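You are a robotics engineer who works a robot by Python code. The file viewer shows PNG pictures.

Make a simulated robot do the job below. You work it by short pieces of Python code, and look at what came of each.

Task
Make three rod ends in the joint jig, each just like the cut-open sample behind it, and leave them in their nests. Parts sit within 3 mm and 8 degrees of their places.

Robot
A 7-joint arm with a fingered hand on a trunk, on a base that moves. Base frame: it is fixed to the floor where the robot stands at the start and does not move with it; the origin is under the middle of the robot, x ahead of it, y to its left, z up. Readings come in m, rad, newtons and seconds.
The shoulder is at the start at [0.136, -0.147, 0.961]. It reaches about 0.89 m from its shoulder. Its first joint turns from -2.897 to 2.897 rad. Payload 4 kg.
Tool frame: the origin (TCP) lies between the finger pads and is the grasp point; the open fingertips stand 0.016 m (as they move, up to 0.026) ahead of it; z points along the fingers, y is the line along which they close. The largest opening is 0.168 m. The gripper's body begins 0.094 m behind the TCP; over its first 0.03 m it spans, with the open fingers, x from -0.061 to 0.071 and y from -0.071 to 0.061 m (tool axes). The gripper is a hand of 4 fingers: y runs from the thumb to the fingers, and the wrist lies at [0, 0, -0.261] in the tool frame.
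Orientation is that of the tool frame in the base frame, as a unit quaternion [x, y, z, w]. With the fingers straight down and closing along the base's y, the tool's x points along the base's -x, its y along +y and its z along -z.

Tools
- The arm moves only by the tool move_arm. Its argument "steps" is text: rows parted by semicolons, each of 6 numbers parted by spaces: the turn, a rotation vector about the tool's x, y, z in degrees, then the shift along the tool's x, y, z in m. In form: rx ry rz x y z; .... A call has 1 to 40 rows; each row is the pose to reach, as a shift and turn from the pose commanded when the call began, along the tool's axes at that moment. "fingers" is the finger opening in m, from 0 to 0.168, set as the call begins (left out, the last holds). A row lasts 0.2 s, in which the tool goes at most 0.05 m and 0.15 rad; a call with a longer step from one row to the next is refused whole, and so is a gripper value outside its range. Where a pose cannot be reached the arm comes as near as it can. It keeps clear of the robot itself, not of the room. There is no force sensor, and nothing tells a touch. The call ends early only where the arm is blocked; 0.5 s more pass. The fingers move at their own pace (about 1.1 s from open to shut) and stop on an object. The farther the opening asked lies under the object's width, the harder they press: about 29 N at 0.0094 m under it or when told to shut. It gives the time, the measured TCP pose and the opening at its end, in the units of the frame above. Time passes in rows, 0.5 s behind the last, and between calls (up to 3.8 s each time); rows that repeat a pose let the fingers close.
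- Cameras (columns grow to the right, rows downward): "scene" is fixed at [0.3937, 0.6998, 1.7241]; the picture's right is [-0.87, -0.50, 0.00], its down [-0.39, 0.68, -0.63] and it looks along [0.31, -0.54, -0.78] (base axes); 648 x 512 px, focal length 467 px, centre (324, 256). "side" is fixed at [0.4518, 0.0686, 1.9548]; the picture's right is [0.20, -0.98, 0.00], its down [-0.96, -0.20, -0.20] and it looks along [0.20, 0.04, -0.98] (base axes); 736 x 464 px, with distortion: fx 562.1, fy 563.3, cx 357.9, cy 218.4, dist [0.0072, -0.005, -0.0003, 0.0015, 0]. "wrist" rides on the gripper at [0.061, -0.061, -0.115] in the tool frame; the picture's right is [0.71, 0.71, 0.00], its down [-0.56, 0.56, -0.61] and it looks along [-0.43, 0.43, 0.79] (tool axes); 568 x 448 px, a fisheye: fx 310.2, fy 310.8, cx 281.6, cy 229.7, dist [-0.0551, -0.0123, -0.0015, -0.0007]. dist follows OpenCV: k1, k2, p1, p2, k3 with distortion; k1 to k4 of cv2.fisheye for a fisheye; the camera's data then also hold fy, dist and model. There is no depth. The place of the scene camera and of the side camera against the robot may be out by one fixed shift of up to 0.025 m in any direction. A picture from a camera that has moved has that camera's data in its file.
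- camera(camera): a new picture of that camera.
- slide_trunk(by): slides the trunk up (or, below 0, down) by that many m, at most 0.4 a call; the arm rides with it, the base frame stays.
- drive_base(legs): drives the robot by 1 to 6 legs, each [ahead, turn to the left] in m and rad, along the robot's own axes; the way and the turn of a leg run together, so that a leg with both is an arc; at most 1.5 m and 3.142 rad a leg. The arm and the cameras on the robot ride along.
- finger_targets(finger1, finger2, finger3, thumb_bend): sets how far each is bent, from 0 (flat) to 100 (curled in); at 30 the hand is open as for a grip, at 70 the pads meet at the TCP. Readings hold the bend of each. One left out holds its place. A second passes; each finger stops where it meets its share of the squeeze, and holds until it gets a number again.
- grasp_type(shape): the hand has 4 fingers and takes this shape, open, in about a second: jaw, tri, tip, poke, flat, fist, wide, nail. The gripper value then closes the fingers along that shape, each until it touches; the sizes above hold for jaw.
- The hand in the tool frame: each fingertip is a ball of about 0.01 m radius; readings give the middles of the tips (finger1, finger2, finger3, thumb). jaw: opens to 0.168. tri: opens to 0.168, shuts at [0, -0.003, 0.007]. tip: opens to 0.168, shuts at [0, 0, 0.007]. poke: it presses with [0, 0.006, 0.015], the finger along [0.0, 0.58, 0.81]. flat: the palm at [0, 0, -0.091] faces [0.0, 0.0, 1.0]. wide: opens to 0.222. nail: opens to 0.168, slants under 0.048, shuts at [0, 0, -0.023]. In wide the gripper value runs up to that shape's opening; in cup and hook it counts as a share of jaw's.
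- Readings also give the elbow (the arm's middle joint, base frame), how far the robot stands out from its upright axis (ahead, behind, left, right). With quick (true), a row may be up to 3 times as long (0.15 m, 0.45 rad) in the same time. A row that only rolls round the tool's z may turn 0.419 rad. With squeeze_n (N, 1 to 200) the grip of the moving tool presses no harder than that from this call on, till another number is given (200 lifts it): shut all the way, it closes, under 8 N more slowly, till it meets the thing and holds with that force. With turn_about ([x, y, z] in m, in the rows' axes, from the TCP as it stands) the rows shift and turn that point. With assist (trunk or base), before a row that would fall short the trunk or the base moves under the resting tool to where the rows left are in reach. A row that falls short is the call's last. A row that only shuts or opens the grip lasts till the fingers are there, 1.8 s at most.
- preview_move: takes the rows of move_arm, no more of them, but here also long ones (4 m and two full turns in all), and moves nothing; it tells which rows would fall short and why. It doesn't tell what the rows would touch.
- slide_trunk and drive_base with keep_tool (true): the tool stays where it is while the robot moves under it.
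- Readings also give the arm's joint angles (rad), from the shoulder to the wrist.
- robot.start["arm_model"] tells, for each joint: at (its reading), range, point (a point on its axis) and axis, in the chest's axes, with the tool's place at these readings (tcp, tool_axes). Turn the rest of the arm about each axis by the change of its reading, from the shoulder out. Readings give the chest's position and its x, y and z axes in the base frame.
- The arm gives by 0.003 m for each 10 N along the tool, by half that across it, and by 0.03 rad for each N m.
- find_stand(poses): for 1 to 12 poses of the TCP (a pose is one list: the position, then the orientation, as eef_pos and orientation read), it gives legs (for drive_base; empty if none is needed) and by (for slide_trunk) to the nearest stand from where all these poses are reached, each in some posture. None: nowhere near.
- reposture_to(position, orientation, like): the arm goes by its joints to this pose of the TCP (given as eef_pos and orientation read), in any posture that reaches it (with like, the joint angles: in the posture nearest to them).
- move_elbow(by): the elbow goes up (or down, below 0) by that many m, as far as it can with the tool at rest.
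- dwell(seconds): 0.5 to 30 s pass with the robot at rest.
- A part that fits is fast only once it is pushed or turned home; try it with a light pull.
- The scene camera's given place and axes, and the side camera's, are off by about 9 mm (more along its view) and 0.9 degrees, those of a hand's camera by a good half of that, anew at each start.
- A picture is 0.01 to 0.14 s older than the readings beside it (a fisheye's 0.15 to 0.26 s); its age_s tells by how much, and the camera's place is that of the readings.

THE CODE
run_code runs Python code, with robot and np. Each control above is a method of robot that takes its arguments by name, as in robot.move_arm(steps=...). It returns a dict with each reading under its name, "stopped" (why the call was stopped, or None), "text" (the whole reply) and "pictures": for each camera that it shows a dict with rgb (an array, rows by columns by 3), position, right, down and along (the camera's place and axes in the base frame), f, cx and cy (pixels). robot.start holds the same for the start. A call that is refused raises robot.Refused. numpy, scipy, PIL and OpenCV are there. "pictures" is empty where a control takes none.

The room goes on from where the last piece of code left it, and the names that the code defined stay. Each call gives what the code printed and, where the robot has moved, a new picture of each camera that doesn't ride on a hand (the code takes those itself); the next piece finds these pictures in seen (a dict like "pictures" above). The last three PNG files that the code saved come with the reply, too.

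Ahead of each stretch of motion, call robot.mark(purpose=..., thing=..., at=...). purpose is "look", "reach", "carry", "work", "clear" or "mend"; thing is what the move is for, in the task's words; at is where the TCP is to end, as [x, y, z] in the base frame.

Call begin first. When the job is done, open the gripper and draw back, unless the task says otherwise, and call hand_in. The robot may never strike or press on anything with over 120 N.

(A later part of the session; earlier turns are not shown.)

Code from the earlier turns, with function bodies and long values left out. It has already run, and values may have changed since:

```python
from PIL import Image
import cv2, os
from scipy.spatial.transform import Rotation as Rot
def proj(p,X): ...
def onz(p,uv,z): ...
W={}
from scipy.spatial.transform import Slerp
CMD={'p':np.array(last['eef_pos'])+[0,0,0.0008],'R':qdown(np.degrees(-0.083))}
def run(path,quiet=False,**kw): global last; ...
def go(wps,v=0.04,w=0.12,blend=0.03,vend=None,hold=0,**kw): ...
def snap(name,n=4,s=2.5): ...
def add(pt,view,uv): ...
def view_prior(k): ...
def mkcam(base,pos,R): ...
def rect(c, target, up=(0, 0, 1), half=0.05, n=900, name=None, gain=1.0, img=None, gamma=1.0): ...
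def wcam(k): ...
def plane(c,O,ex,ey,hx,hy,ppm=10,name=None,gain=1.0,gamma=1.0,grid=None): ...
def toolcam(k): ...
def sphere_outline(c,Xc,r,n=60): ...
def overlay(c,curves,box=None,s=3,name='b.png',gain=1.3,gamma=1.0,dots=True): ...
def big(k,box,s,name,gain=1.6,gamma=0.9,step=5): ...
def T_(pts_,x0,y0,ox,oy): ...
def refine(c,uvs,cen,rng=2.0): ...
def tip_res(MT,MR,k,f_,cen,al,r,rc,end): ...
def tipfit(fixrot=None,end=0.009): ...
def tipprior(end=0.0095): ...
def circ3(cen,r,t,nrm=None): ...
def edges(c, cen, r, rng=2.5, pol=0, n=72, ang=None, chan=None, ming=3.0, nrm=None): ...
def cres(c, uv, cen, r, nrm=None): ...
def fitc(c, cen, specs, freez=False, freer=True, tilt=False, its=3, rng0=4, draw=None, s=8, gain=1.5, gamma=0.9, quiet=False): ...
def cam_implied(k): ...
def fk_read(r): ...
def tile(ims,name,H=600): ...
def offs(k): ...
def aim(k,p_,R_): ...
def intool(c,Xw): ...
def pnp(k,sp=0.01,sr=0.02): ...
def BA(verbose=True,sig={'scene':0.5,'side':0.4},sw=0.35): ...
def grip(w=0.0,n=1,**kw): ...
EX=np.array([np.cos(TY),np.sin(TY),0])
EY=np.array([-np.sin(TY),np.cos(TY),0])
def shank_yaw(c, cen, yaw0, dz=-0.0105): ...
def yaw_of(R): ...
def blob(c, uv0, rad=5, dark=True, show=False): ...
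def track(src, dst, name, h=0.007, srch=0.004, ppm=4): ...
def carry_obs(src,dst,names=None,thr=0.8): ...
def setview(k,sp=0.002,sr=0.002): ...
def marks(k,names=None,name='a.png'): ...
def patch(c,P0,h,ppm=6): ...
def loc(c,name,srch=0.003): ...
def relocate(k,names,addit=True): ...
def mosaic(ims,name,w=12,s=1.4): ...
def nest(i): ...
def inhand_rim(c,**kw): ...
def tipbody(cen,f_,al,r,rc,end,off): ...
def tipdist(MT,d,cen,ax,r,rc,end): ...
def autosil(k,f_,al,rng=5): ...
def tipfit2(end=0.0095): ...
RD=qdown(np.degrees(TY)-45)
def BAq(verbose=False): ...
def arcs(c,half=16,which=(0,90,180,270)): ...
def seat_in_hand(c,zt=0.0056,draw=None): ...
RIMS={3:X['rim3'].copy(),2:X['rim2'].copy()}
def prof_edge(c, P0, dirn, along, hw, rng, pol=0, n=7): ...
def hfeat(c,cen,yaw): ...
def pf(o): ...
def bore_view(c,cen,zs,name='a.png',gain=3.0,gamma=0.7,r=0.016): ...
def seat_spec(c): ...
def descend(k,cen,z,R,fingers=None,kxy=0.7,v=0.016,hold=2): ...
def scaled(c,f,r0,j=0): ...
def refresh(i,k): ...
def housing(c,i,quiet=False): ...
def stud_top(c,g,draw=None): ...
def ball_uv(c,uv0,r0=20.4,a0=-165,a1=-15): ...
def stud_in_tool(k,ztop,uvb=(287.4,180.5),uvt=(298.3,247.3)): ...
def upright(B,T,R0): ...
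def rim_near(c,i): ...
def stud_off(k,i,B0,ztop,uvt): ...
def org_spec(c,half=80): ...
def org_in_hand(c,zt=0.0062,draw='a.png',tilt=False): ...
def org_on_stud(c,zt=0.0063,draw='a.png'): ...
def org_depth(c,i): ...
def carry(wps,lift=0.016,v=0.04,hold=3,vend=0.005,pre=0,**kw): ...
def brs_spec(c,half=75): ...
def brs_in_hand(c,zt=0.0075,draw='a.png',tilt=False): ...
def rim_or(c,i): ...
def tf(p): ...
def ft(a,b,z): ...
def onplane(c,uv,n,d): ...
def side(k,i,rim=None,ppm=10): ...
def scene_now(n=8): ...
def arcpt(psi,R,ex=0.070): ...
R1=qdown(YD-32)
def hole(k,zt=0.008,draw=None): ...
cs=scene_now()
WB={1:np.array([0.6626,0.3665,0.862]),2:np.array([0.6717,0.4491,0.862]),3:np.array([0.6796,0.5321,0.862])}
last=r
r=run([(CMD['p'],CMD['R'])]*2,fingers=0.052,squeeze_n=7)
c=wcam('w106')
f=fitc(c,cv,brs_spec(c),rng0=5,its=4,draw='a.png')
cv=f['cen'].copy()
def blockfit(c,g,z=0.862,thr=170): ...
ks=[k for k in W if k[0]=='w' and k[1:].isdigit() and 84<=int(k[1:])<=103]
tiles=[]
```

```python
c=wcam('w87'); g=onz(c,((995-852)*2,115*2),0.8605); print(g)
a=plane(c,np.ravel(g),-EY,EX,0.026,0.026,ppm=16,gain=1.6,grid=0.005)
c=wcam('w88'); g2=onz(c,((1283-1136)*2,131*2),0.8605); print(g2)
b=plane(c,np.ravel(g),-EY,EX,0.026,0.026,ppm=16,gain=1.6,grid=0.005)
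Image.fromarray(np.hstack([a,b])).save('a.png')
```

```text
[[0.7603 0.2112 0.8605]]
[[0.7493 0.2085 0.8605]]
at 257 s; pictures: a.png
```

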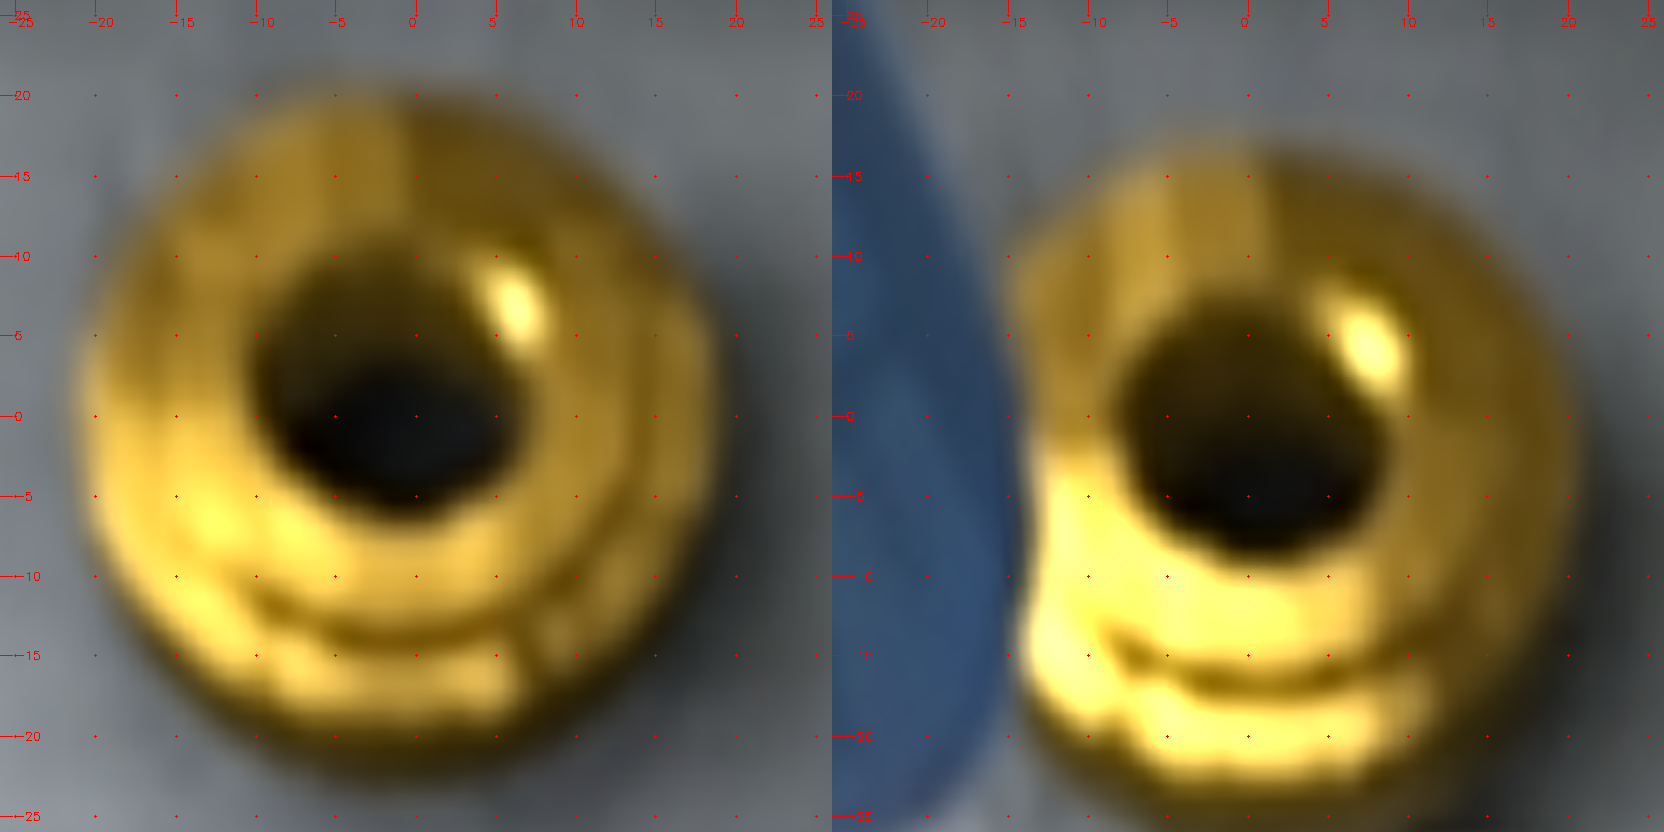

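```python
WB[1]=np.array([0.6625,0.3666,0.862])
robot.mark(purpose="reach",thing="brass cover",at=[cv[0],cv[1],0.8735])
descend('w106',cv,0.8724,R1,hold=2)
snap('w107'); c=wcam('w107')
f=fitc(c,cv,brs_spec(c),rng0=5,its=4,draw='a.png'); print('in tool',(intool(c,f['cen'])*1000).round(2),offs('w107')[0]); print(last['fingertips'])
```

```text
t 258.4 stopped None cmd [0.758  0.3316 0.8724] err mm [-0.8  0.3  0.5] rot mrad [ 3. -3.  4.] grip 0.0532 q [0.323, -1.164, 0.456, 1.908, 0.0, 0.775, 0.635] zc 1.0924
NOTE ["joints allow a turn about the tool's z of: [2.443, -3.665]"]
centre [0.757  0.3316 0.8655] r mm [19.15  8.25] tilt deg [0. 0.] n 102 inl 101 med 0.10
in tool [-0.73 -0.82  8.08] [-0.0003  0.0008  0.0012]
[[0.0348, -0.0008, 0.0072], [-0.0006, 0.0356, 0.0074], [-0.0345, -0.0002, 0.007], [-0.0006, -0.0358, 0.0058]]
at 258 s; pictures: scene, side, w.png, a.png
```

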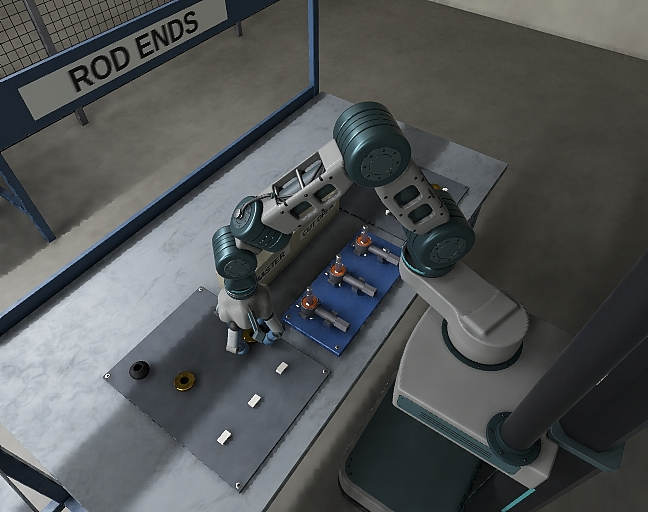

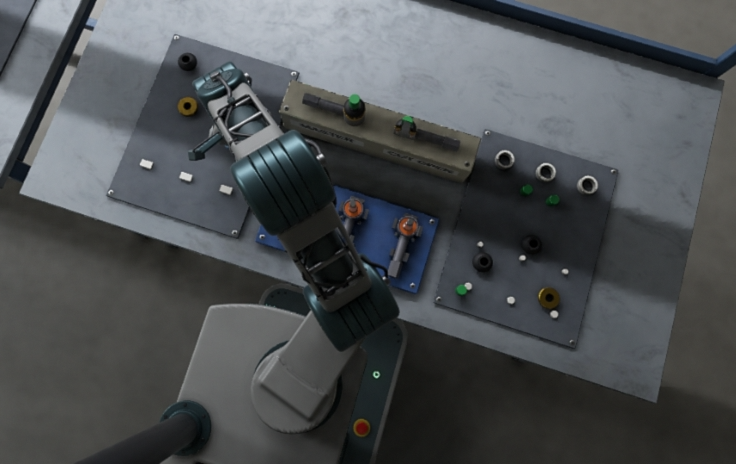

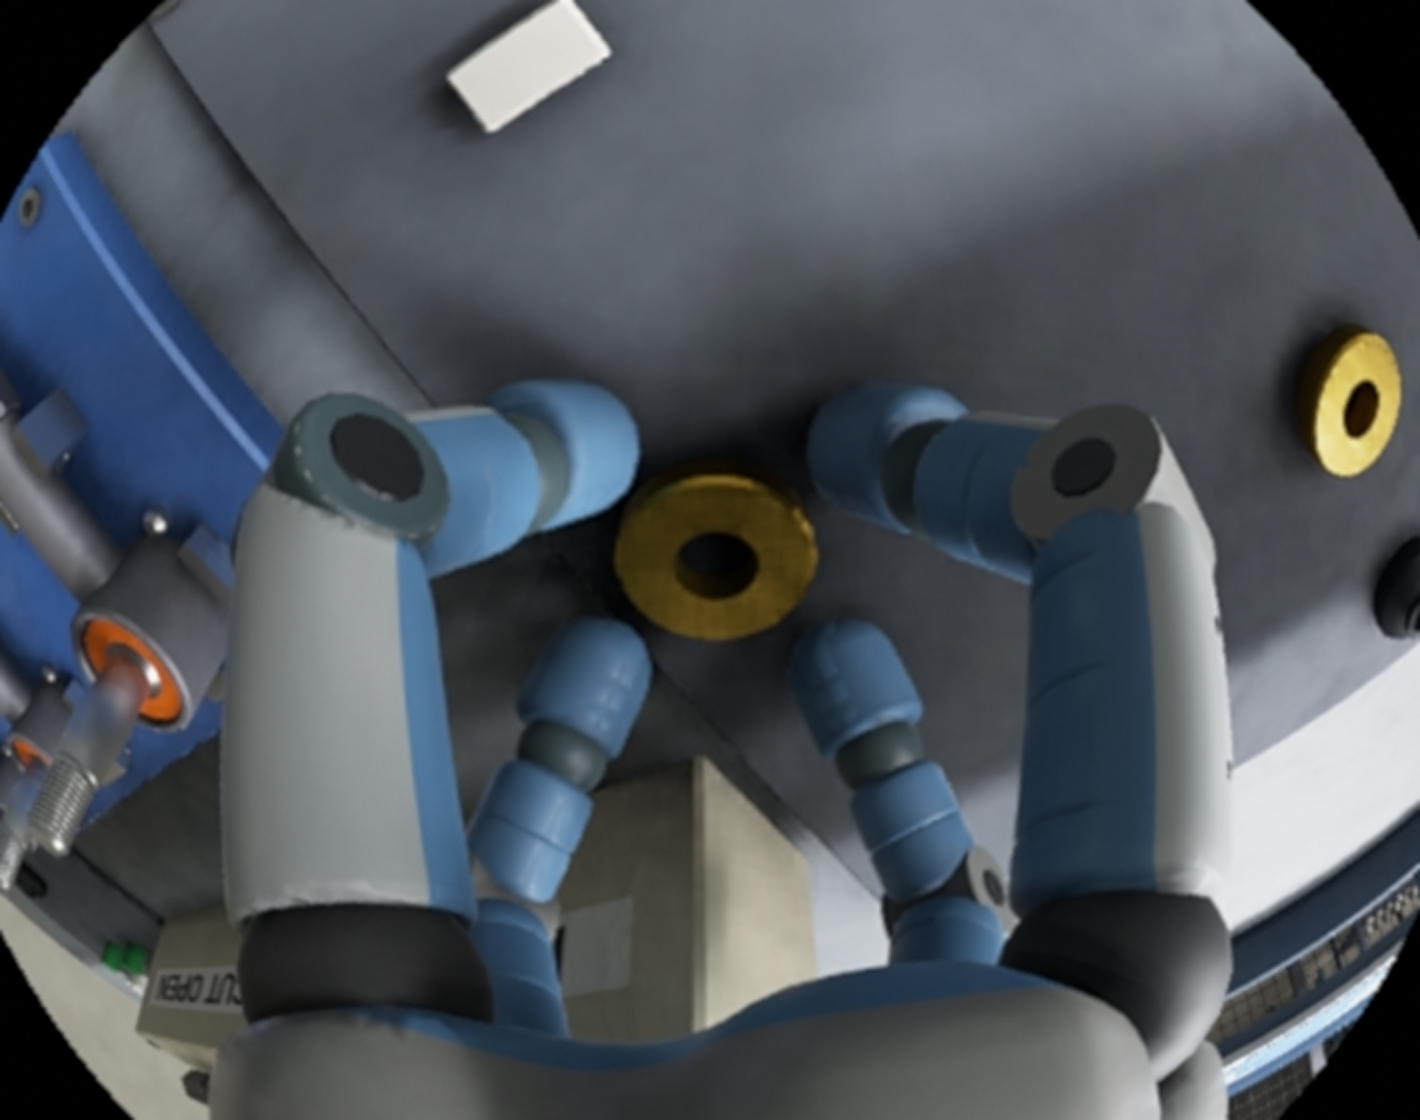

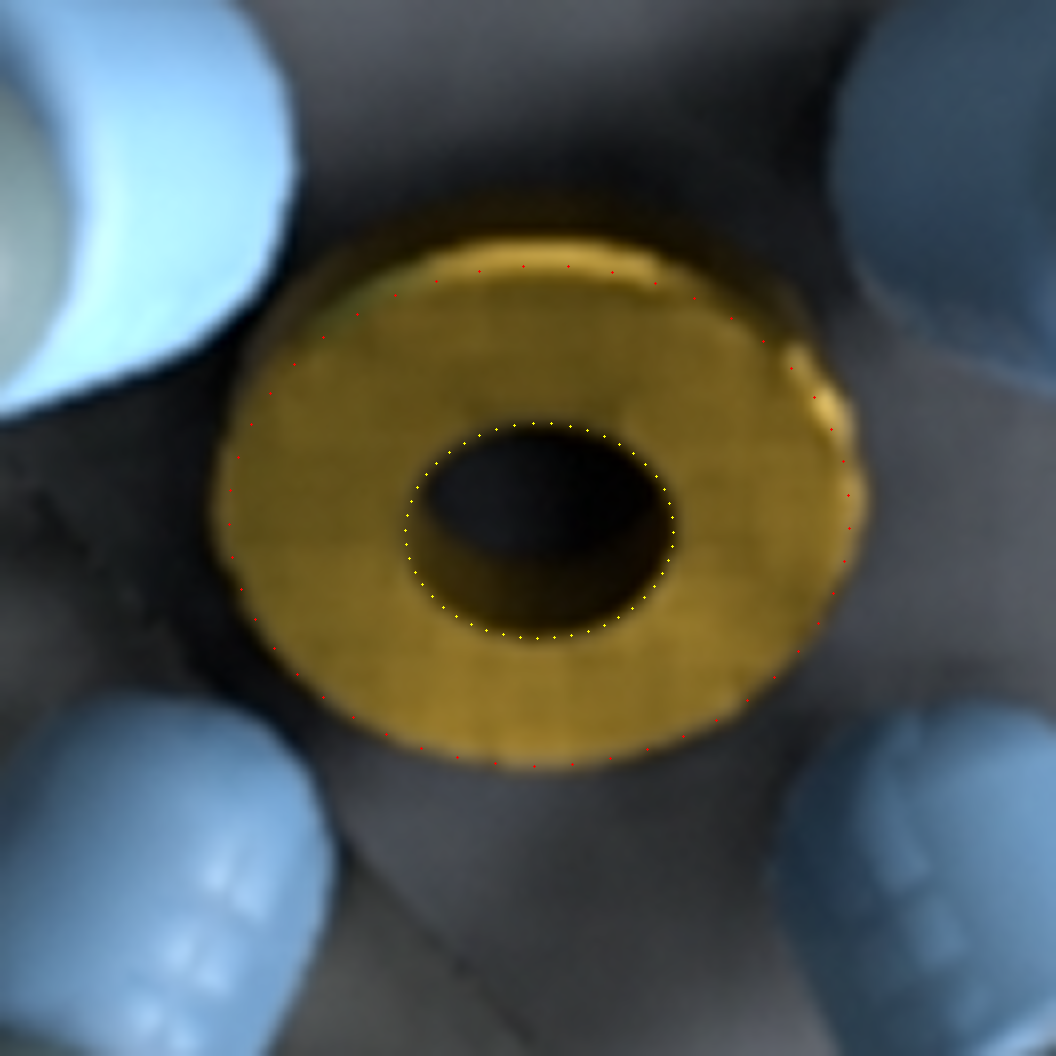

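```python
def hop(dst,dz_end,lift=0.016,off=np.zeros(3),R=None,fr=(0,0.08,0.30,0.60,0.85,0.97,1,1),pre=0):
    p0=CMD['p'].copy(); R0=CMD['R']; d=np.r_[dst[:2]-off[:2]-p0[:2],0]
    n=len(fr); zs=[0.4*lift,0.88*lift]+[lift]*(n-6)+[lift-0.1*(lift-dz_end),lift-0.35*(lift-dz_end),lift-0.7*(lift-dz_end),dz_end]
    sl=Slerp([0,1],Rot.concatenate([R0,R0 if R is None else R]))
    return [(p0,R0)]*pre+[(p0+d*f_+[0,0,z_],sl(f_)) for f_,z_ in zip(fr,zs)]
robot.mark(purpose="mend",thing="brass cover",at=[WB[1][0],WB[1][1],0.880])
r=grip(0,n=3,squeeze_n=7)
if 0.033<r['grip_width']<0.042:
    path=hop(WB[1],0.0068,off=np.array([-0.0006,0.0003,0])); path+=[path[-1]]
    r=run(path); print(r['fingertips'])
snap('w108'); c=wcam('w108'); f=brs_in_hand(c,zt=0.008,tilt=True); print(offs('w108')[0], tf(f['cen'])-tf(WB[1]))
```

```text
t 259.6 stopped None cmd [0.758  0.3316 0.8724] err mm [-0.6  0.6  0.6] rot mrad [ 3. -3.  4.] grip 0.0384 q [0.323, -1.166, 0.456, 1.908, 0.002, 0.775, 0.637] zc 1.0923
NOTE ["joints allow a turn about the tool's z of: [2.443, -3.665]"]
tips [[0.026, -0.0002, 0.0065], [0.0, 0.0259, 0.0071], [-0.0309, 0.0001, 0.0061], [0.0001, -0.028, 0.006]] [62.0, 62.0, 60.0, 61.0]
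t 261.5 stopped None cmd [0.6631 0.3663 0.8792] err mm [-1.8 -0.2  0.2] rot mrad [-1. -1.  4.] grip 0.0392 q [0.286, -1.4, 0.319, 2.089, 0.002, 0.733, 0.906] zc 1.0912
NOTE ["joints allow a turn about the tool's z of: [2.094, -3.84]"]
[[0.025, 0.0002, 0.0067], [-0.0002, 0.0244, 0.0057], [-0.0277, -0.0001, 0.0051], [0.0, -0.0268, 0.0062]]
centre [0.6614 0.3642 0.8714] r mm [19.3  19.92  8.28] tilt deg [0.5 1.3] n 89 inl 89 med 0.09
in tool [-1.56 -0.77  8.  ]
[-0.0012 -0.0004  0.0002] [[-0.0008 -0.0025  0.0094]]
at 262 s; pictures: scene, side, w.png, a.png
```

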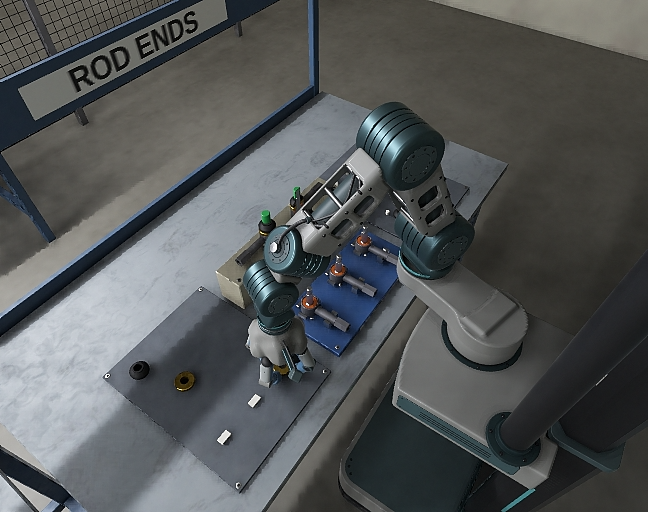

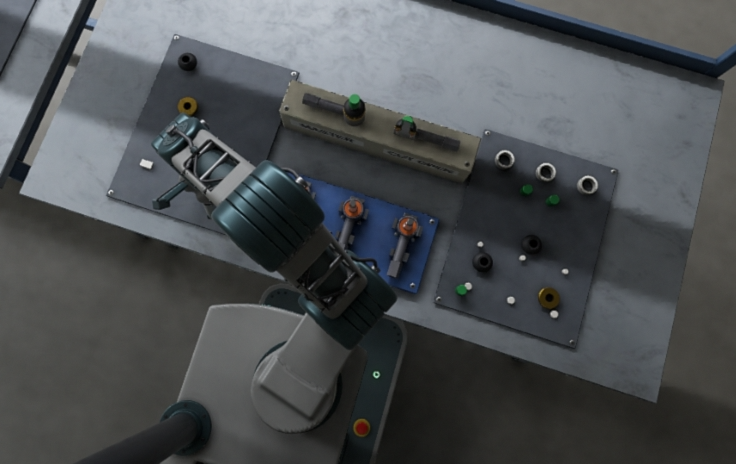

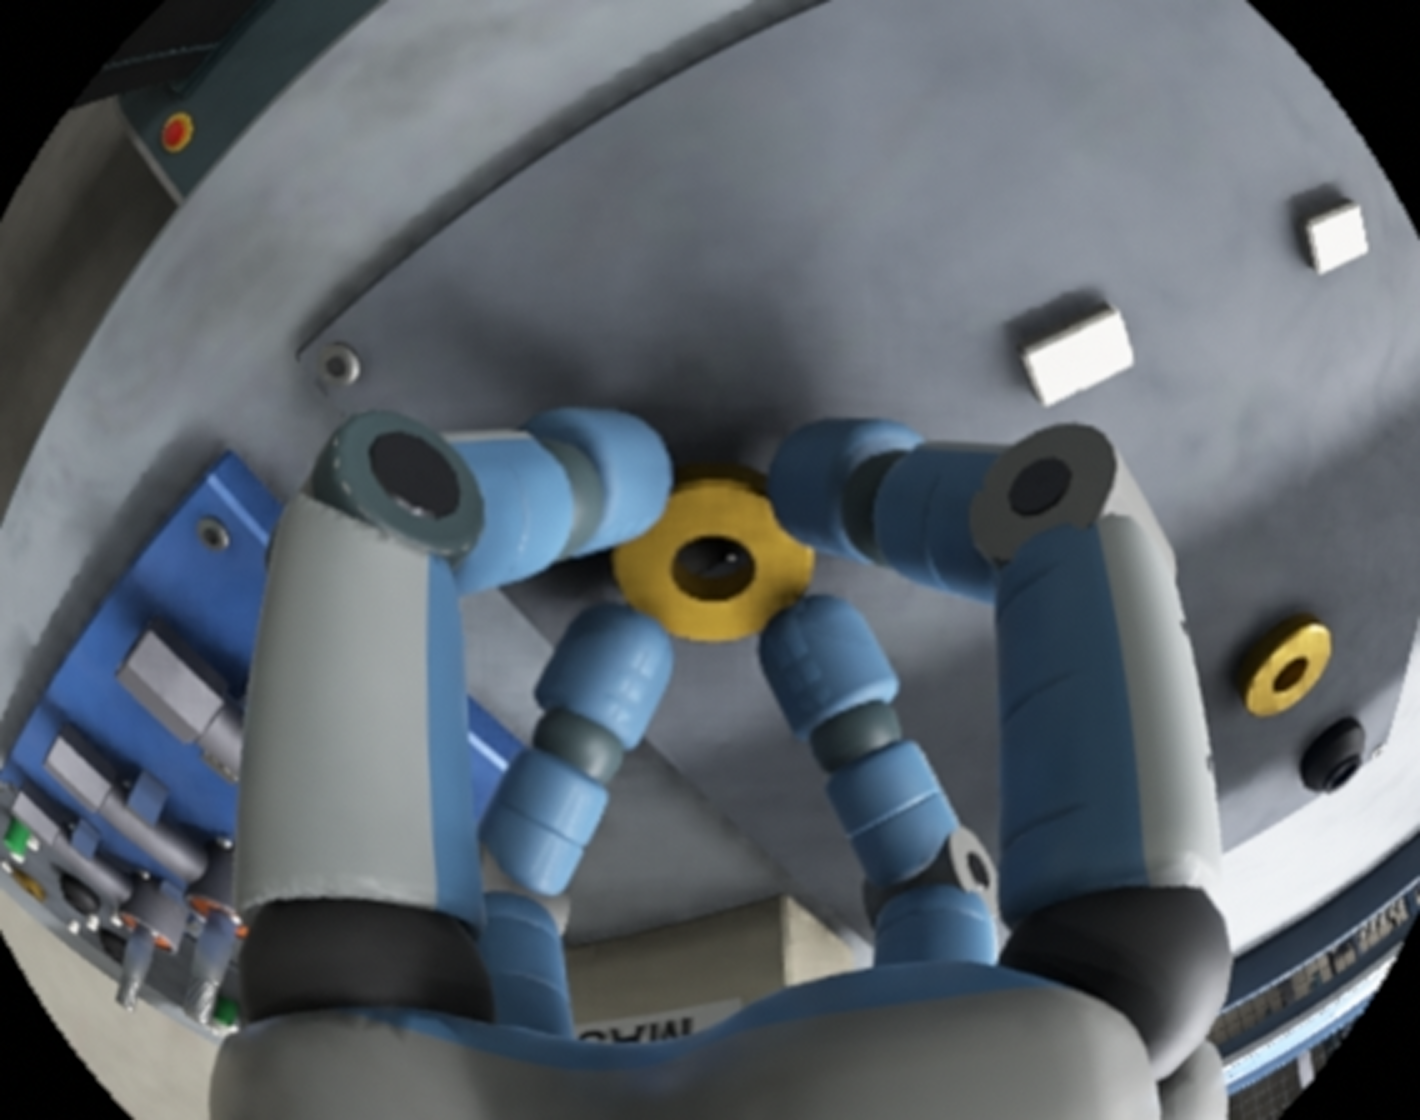

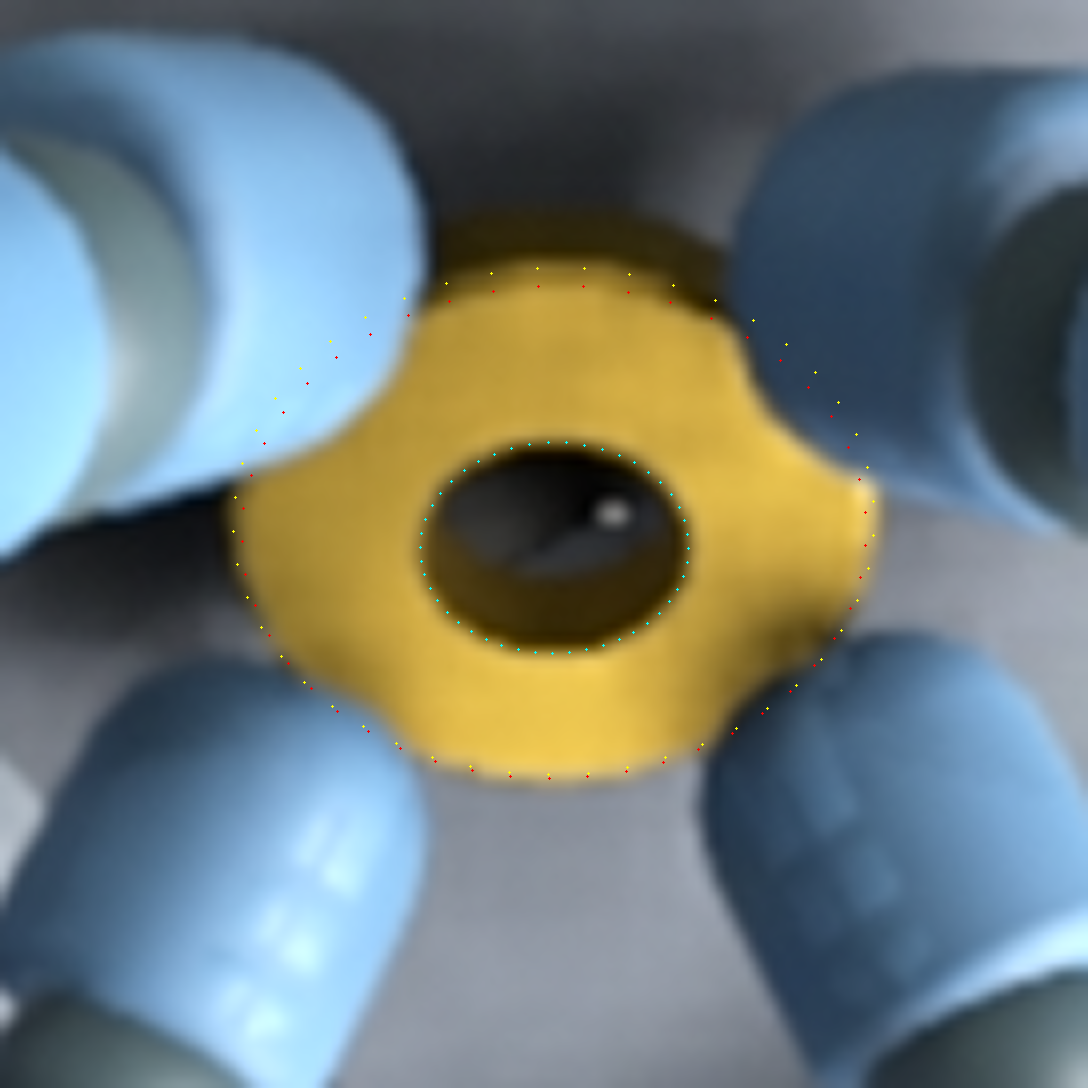

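```python
cv=f['cen'].copy(); cv[2]=0.872
robot.mark(purpose="reach",thing="brass cover",at=[cv[0],cv[1],0.8742])
dp,_=offs('w108'); p0=CMD['p'].copy(); p1=np.r_[cv[:2]-0.7*dp[:2]+np.array([0.0004,0.0004]),0.8738]
r=run([(p0,R1),(p0,R1),(p0+(p1-p0)*0.55,R1),(p1,R1),(p1,R1)],fingers=0.047); print(r['fingertips'])
snap('w109'); c=wcam('w109')
f=fitc(c,cv,brs_spec(c),rng0=5,its=4,draw='a.png',tilt=True); print('in tool',(intool(c,f['cen'])*1000).round(2),offs('w109')[0]); scaled(c,f,0.0191)
```

```text
t 263.3 stopped None cmd [0.6626 0.3649 0.8738] err mm [-2.3  0.7  0.2] rot mrad [0. 0. 5.] grip 0.0464 q [0.29, -1.4, 0.332, 2.096, 0.0, 0.712, 0.904] zc 1.0913
NOTE ["joints allow a turn about the tool's z of: [2.094, -3.84]"]
[[0.0321, -0.0005, 0.0056], [0.0001, 0.0338, 0.0054], [-0.0328, -0.0003, 0.0072], [0.0, -0.0335, 0.0073]]
centre [0.659  0.3651 0.872 ] r mm [19.09  8.19] tilt deg [0.8 0.5] n 102 inl 101 med 0.10
in tool [ 0.33 -1.56  1.71] [-0.002   0.0001 -0.0001]
by size: in tool [ 0.3 -1.5  1.8]
at 263 s; pictures: scene, side, w.png, a.png
```

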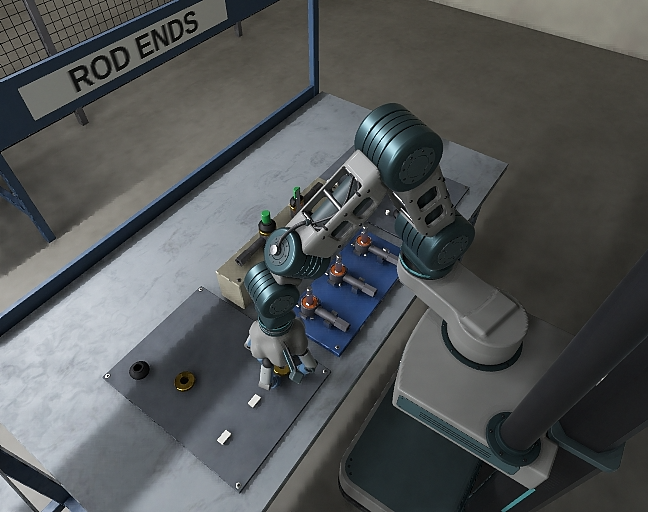

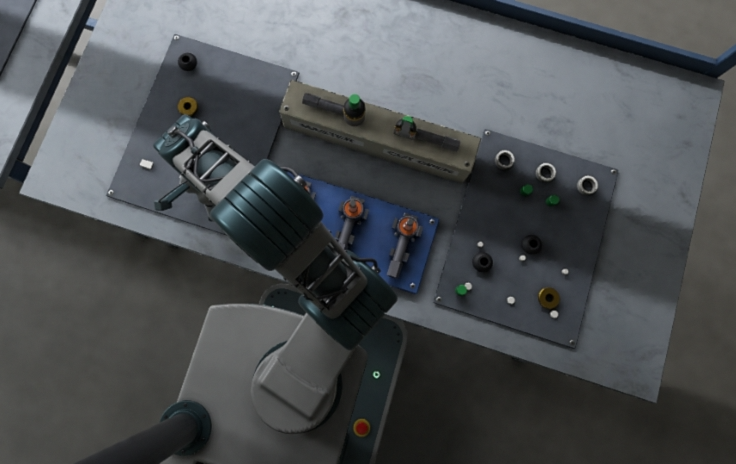

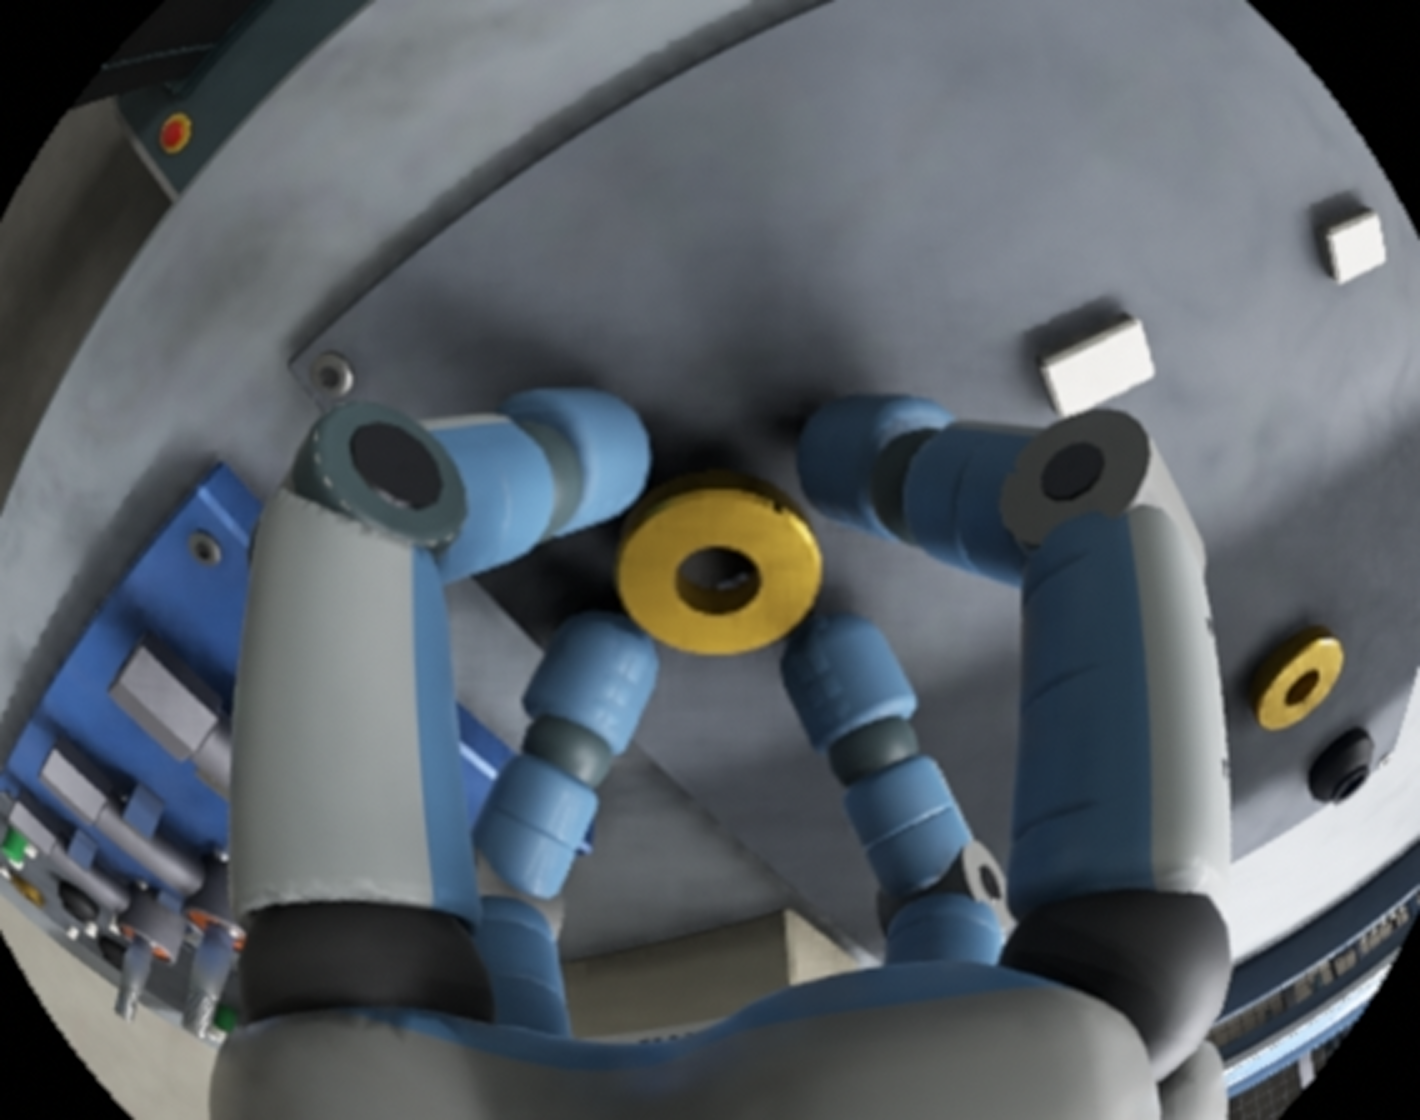

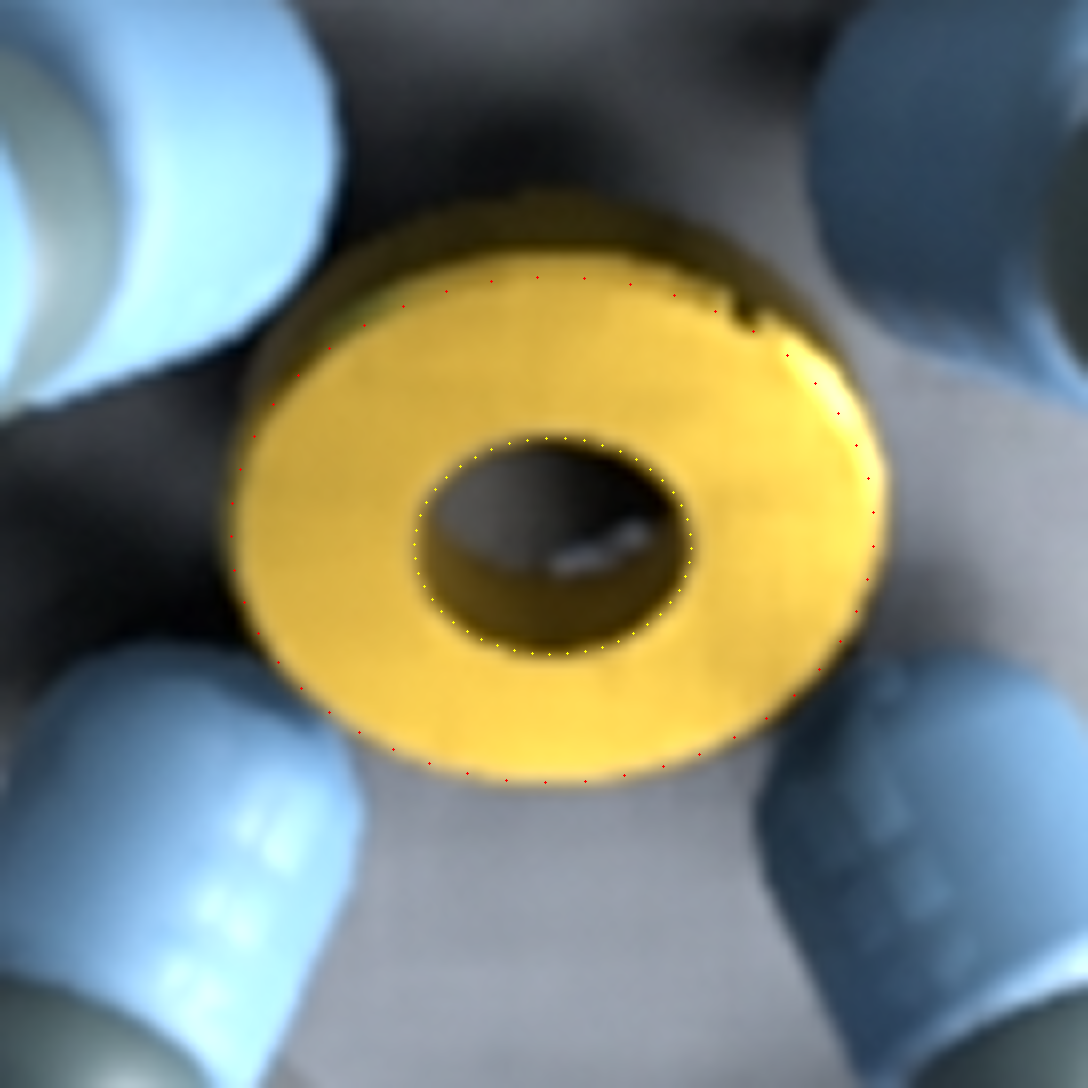

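```python
robot.mark(purpose="carry",thing="brass cover",at=[RIMS[1][0],RIMS[1][1],0.903])
r=grip(0,n=3,squeeze_n=10)
snap('w110'); c=wcam('w110'); f=brs_in_hand(c,zt=0.0017,tilt=True,draw='b.png')
ok=0.036<r['grip_width']<0.045 and np.abs(f['tilt']).max()<0.07
print(ok)
if ok:
    p=CMD['p']; Rm=Slerp([0,1],Rot.concatenate([R1,RD]))(0.35)
    carry([([p[0]+0.002,p[1]-0.012,0.978],Rm),([RIMS[1][0],RIMS[1][1]+0.012,0.978],RD),([RIMS[1][0]+0.0008,RIMS[1][1],0.967],RD)],lift=0.014,v=0.036,hold=3,pre=1)
    snap('w111'); c=wcam('w111'); f=brs_in_hand(c,zt=0.0017,tilt=True); scaled(c,f,0.0082,2); print(last['fingertips'])
```

```text
t 264.9 stopped None cmd [0.6626 0.3649 0.8738] err mm [-1.6 -1.1  0.2] rot mrad [-1. -1.  4.] grip 0.0355 q [0.29, -1.4, 0.332, 2.098, 0.003, 0.712, 0.904] zc 1.0912
NOTE ["joints allow a turn about the tool's z of: [2.094, -3.84]"]
tips [[0.0271, 0.0, 0.0058], [0.0006, 0.0273, 0.0063], [-0.0263, 0.0001, 0.0059], [0.0008, -0.0254, 0.006]] [62.0, 62.0, 62.0, 62.0]
centre [0.6619 0.3646 0.8717] r mm [19.14 19.88  8.28] tilt deg [0.8 0.9] n 88 inl 86 med 0.06
in tool [0.21 1.05 1.7 ]
False
at 265 s; pictures: scene, side, w.png, b.png
```

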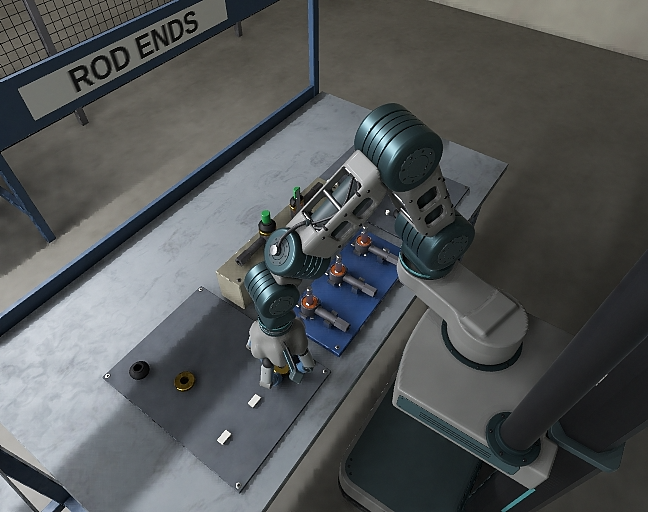

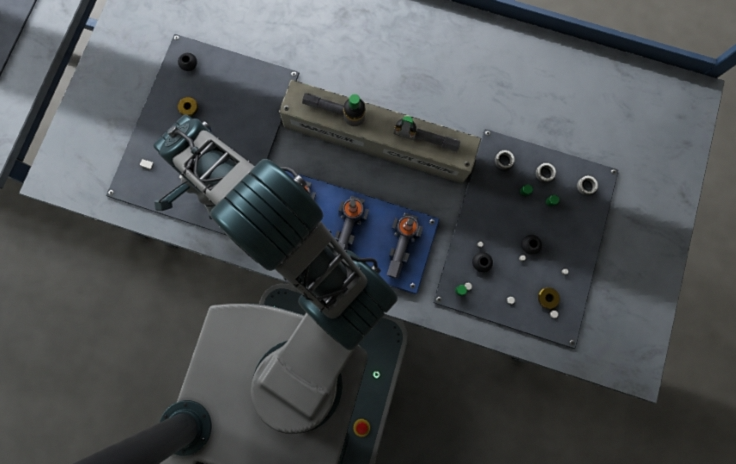

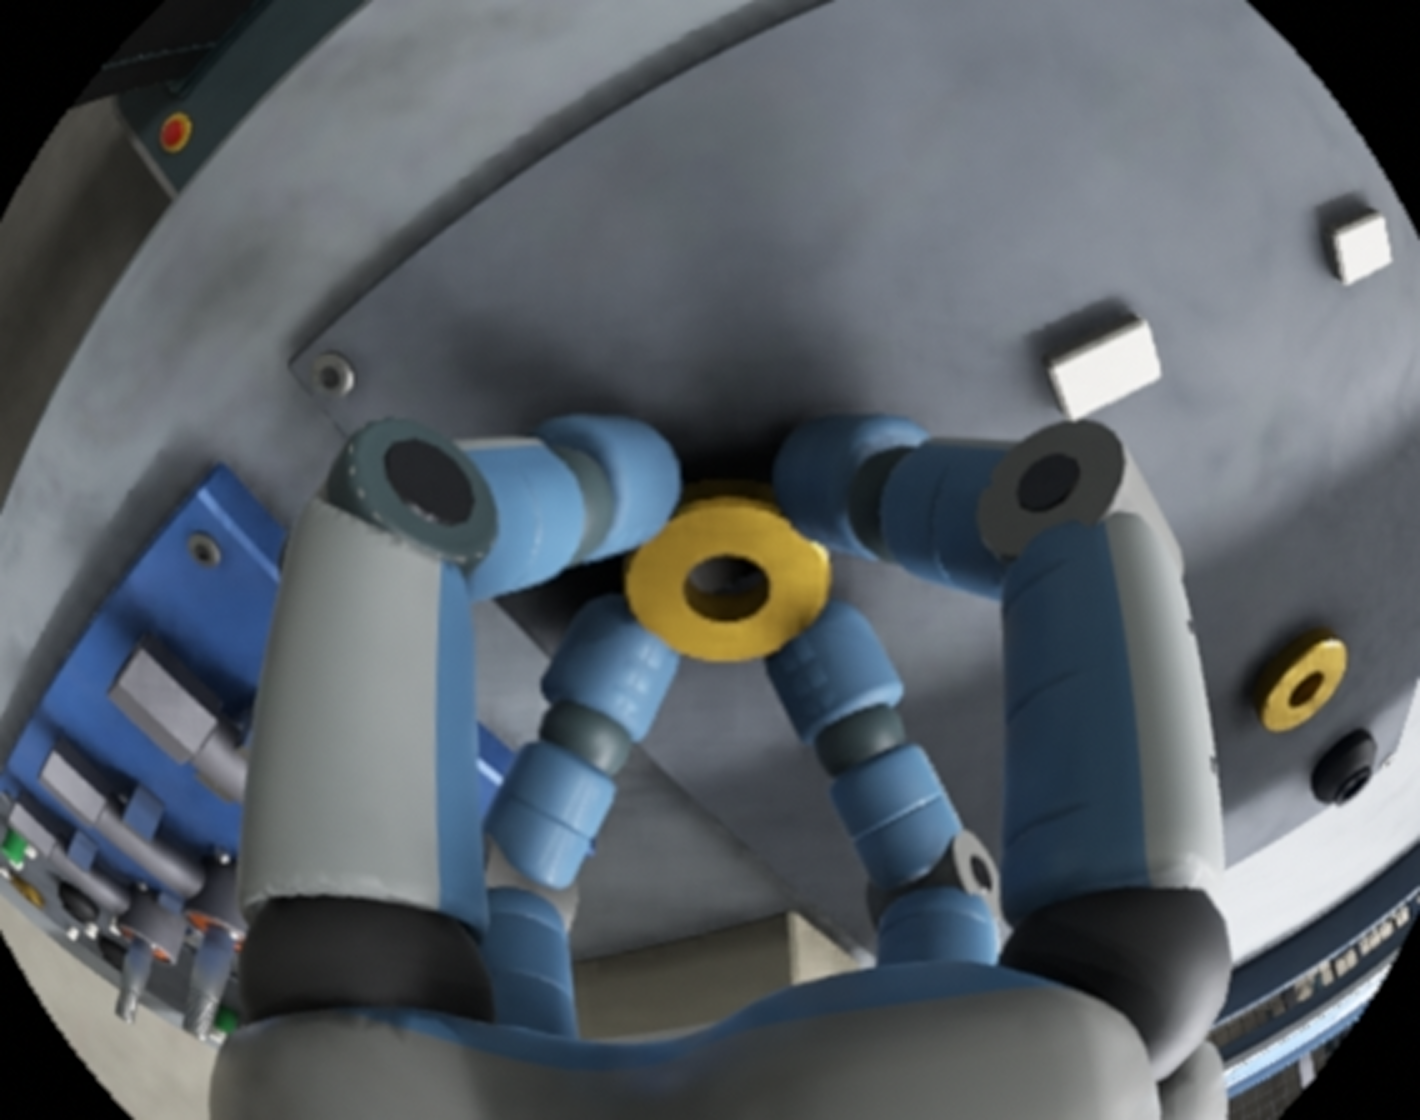

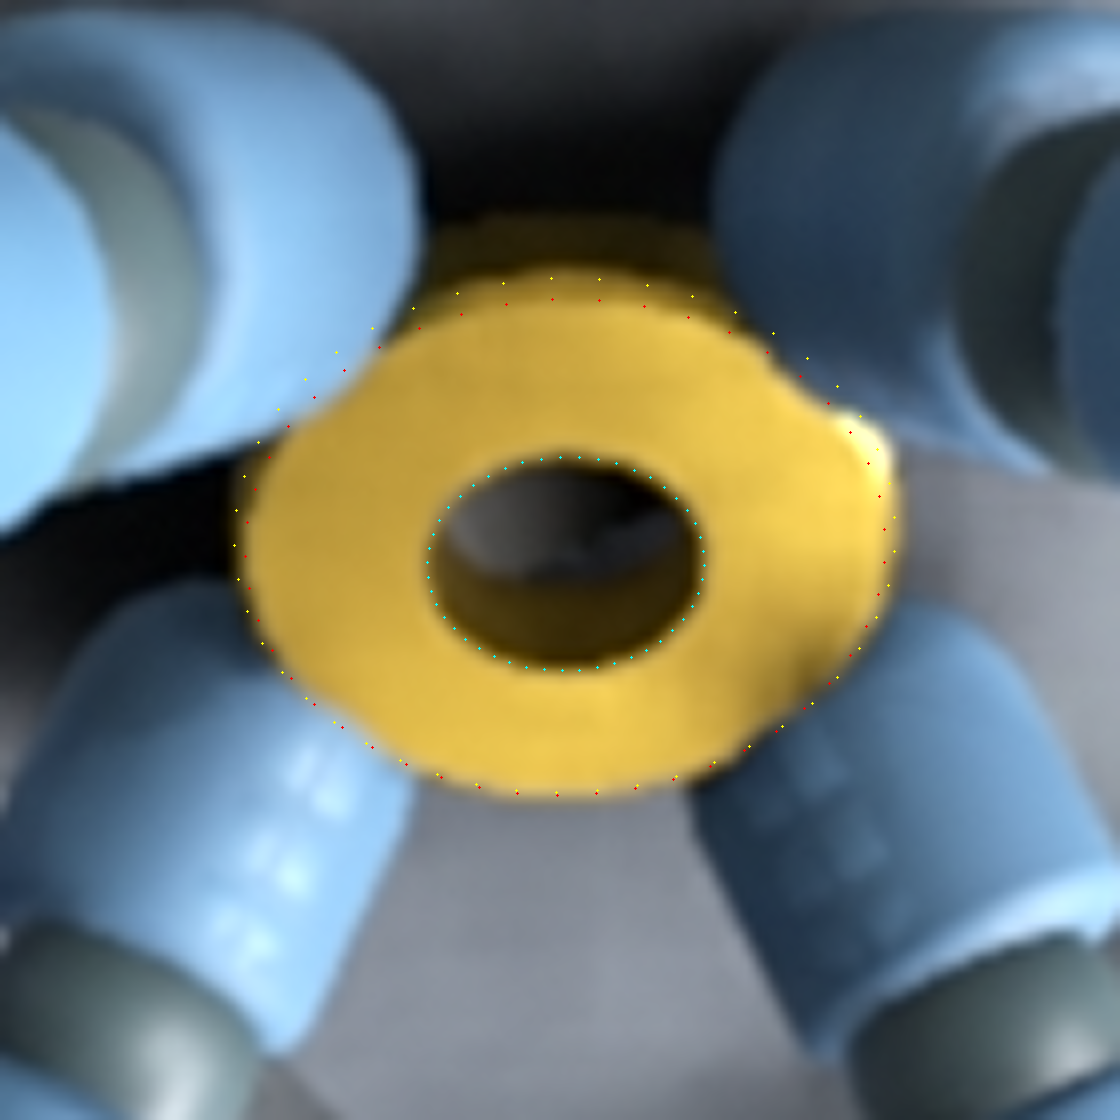

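```python
p=CMD['p']; Rm=Slerp([0,1],Rot.concatenate([R1,RD]))(0.35)
carry([([p[0]+0.002,p[1]-0.012,0.978],Rm),([RIMS[1][0],RIMS[1][1]+0.012,0.978],RD),([RIMS[1][0]+0.0004,RIMS[1][1],0.967],RD)],lift=0.014,v=0.036,hold=3,pre=0)
snap('w111'); c=wcam('w111'); f=brs_in_hand(c,zt=0.0017,tilt=True); scaled(c,f,0.00828,2); print(last['fingertips'])
```

```text
t 268.7 stopped None cmd [0.6827 0.218  0.967 ] err mm [-0.9 -0.4  0.9] rot mrad [3. 5. 2.] grip 0.0355 q [0.571, -1.339, -0.052, 2.201, -0.005, 0.997, 0.014] zc 1.0912
NOTE ["joints allow a turn about the tool's z of: [2.967, -2.967]"]
centre [0.6824 0.2183 0.9664] r mm [20.32 19.88  8.16] tilt deg [-0.1  1.1] n 84 inl 78 med 0.11
in tool [0.31 1.08 1.7 ]
by size: in tool [-0.6  2.1  3.4]
[[0.0271, 0.0, 0.0058], [0.0006, 0.0273, 0.0063], [-0.0263, 0.0001, 0.0059], [0.0008, -0.0254, 0.006]]
at 269 s; pictures: scene, side, w.png, a.png
```

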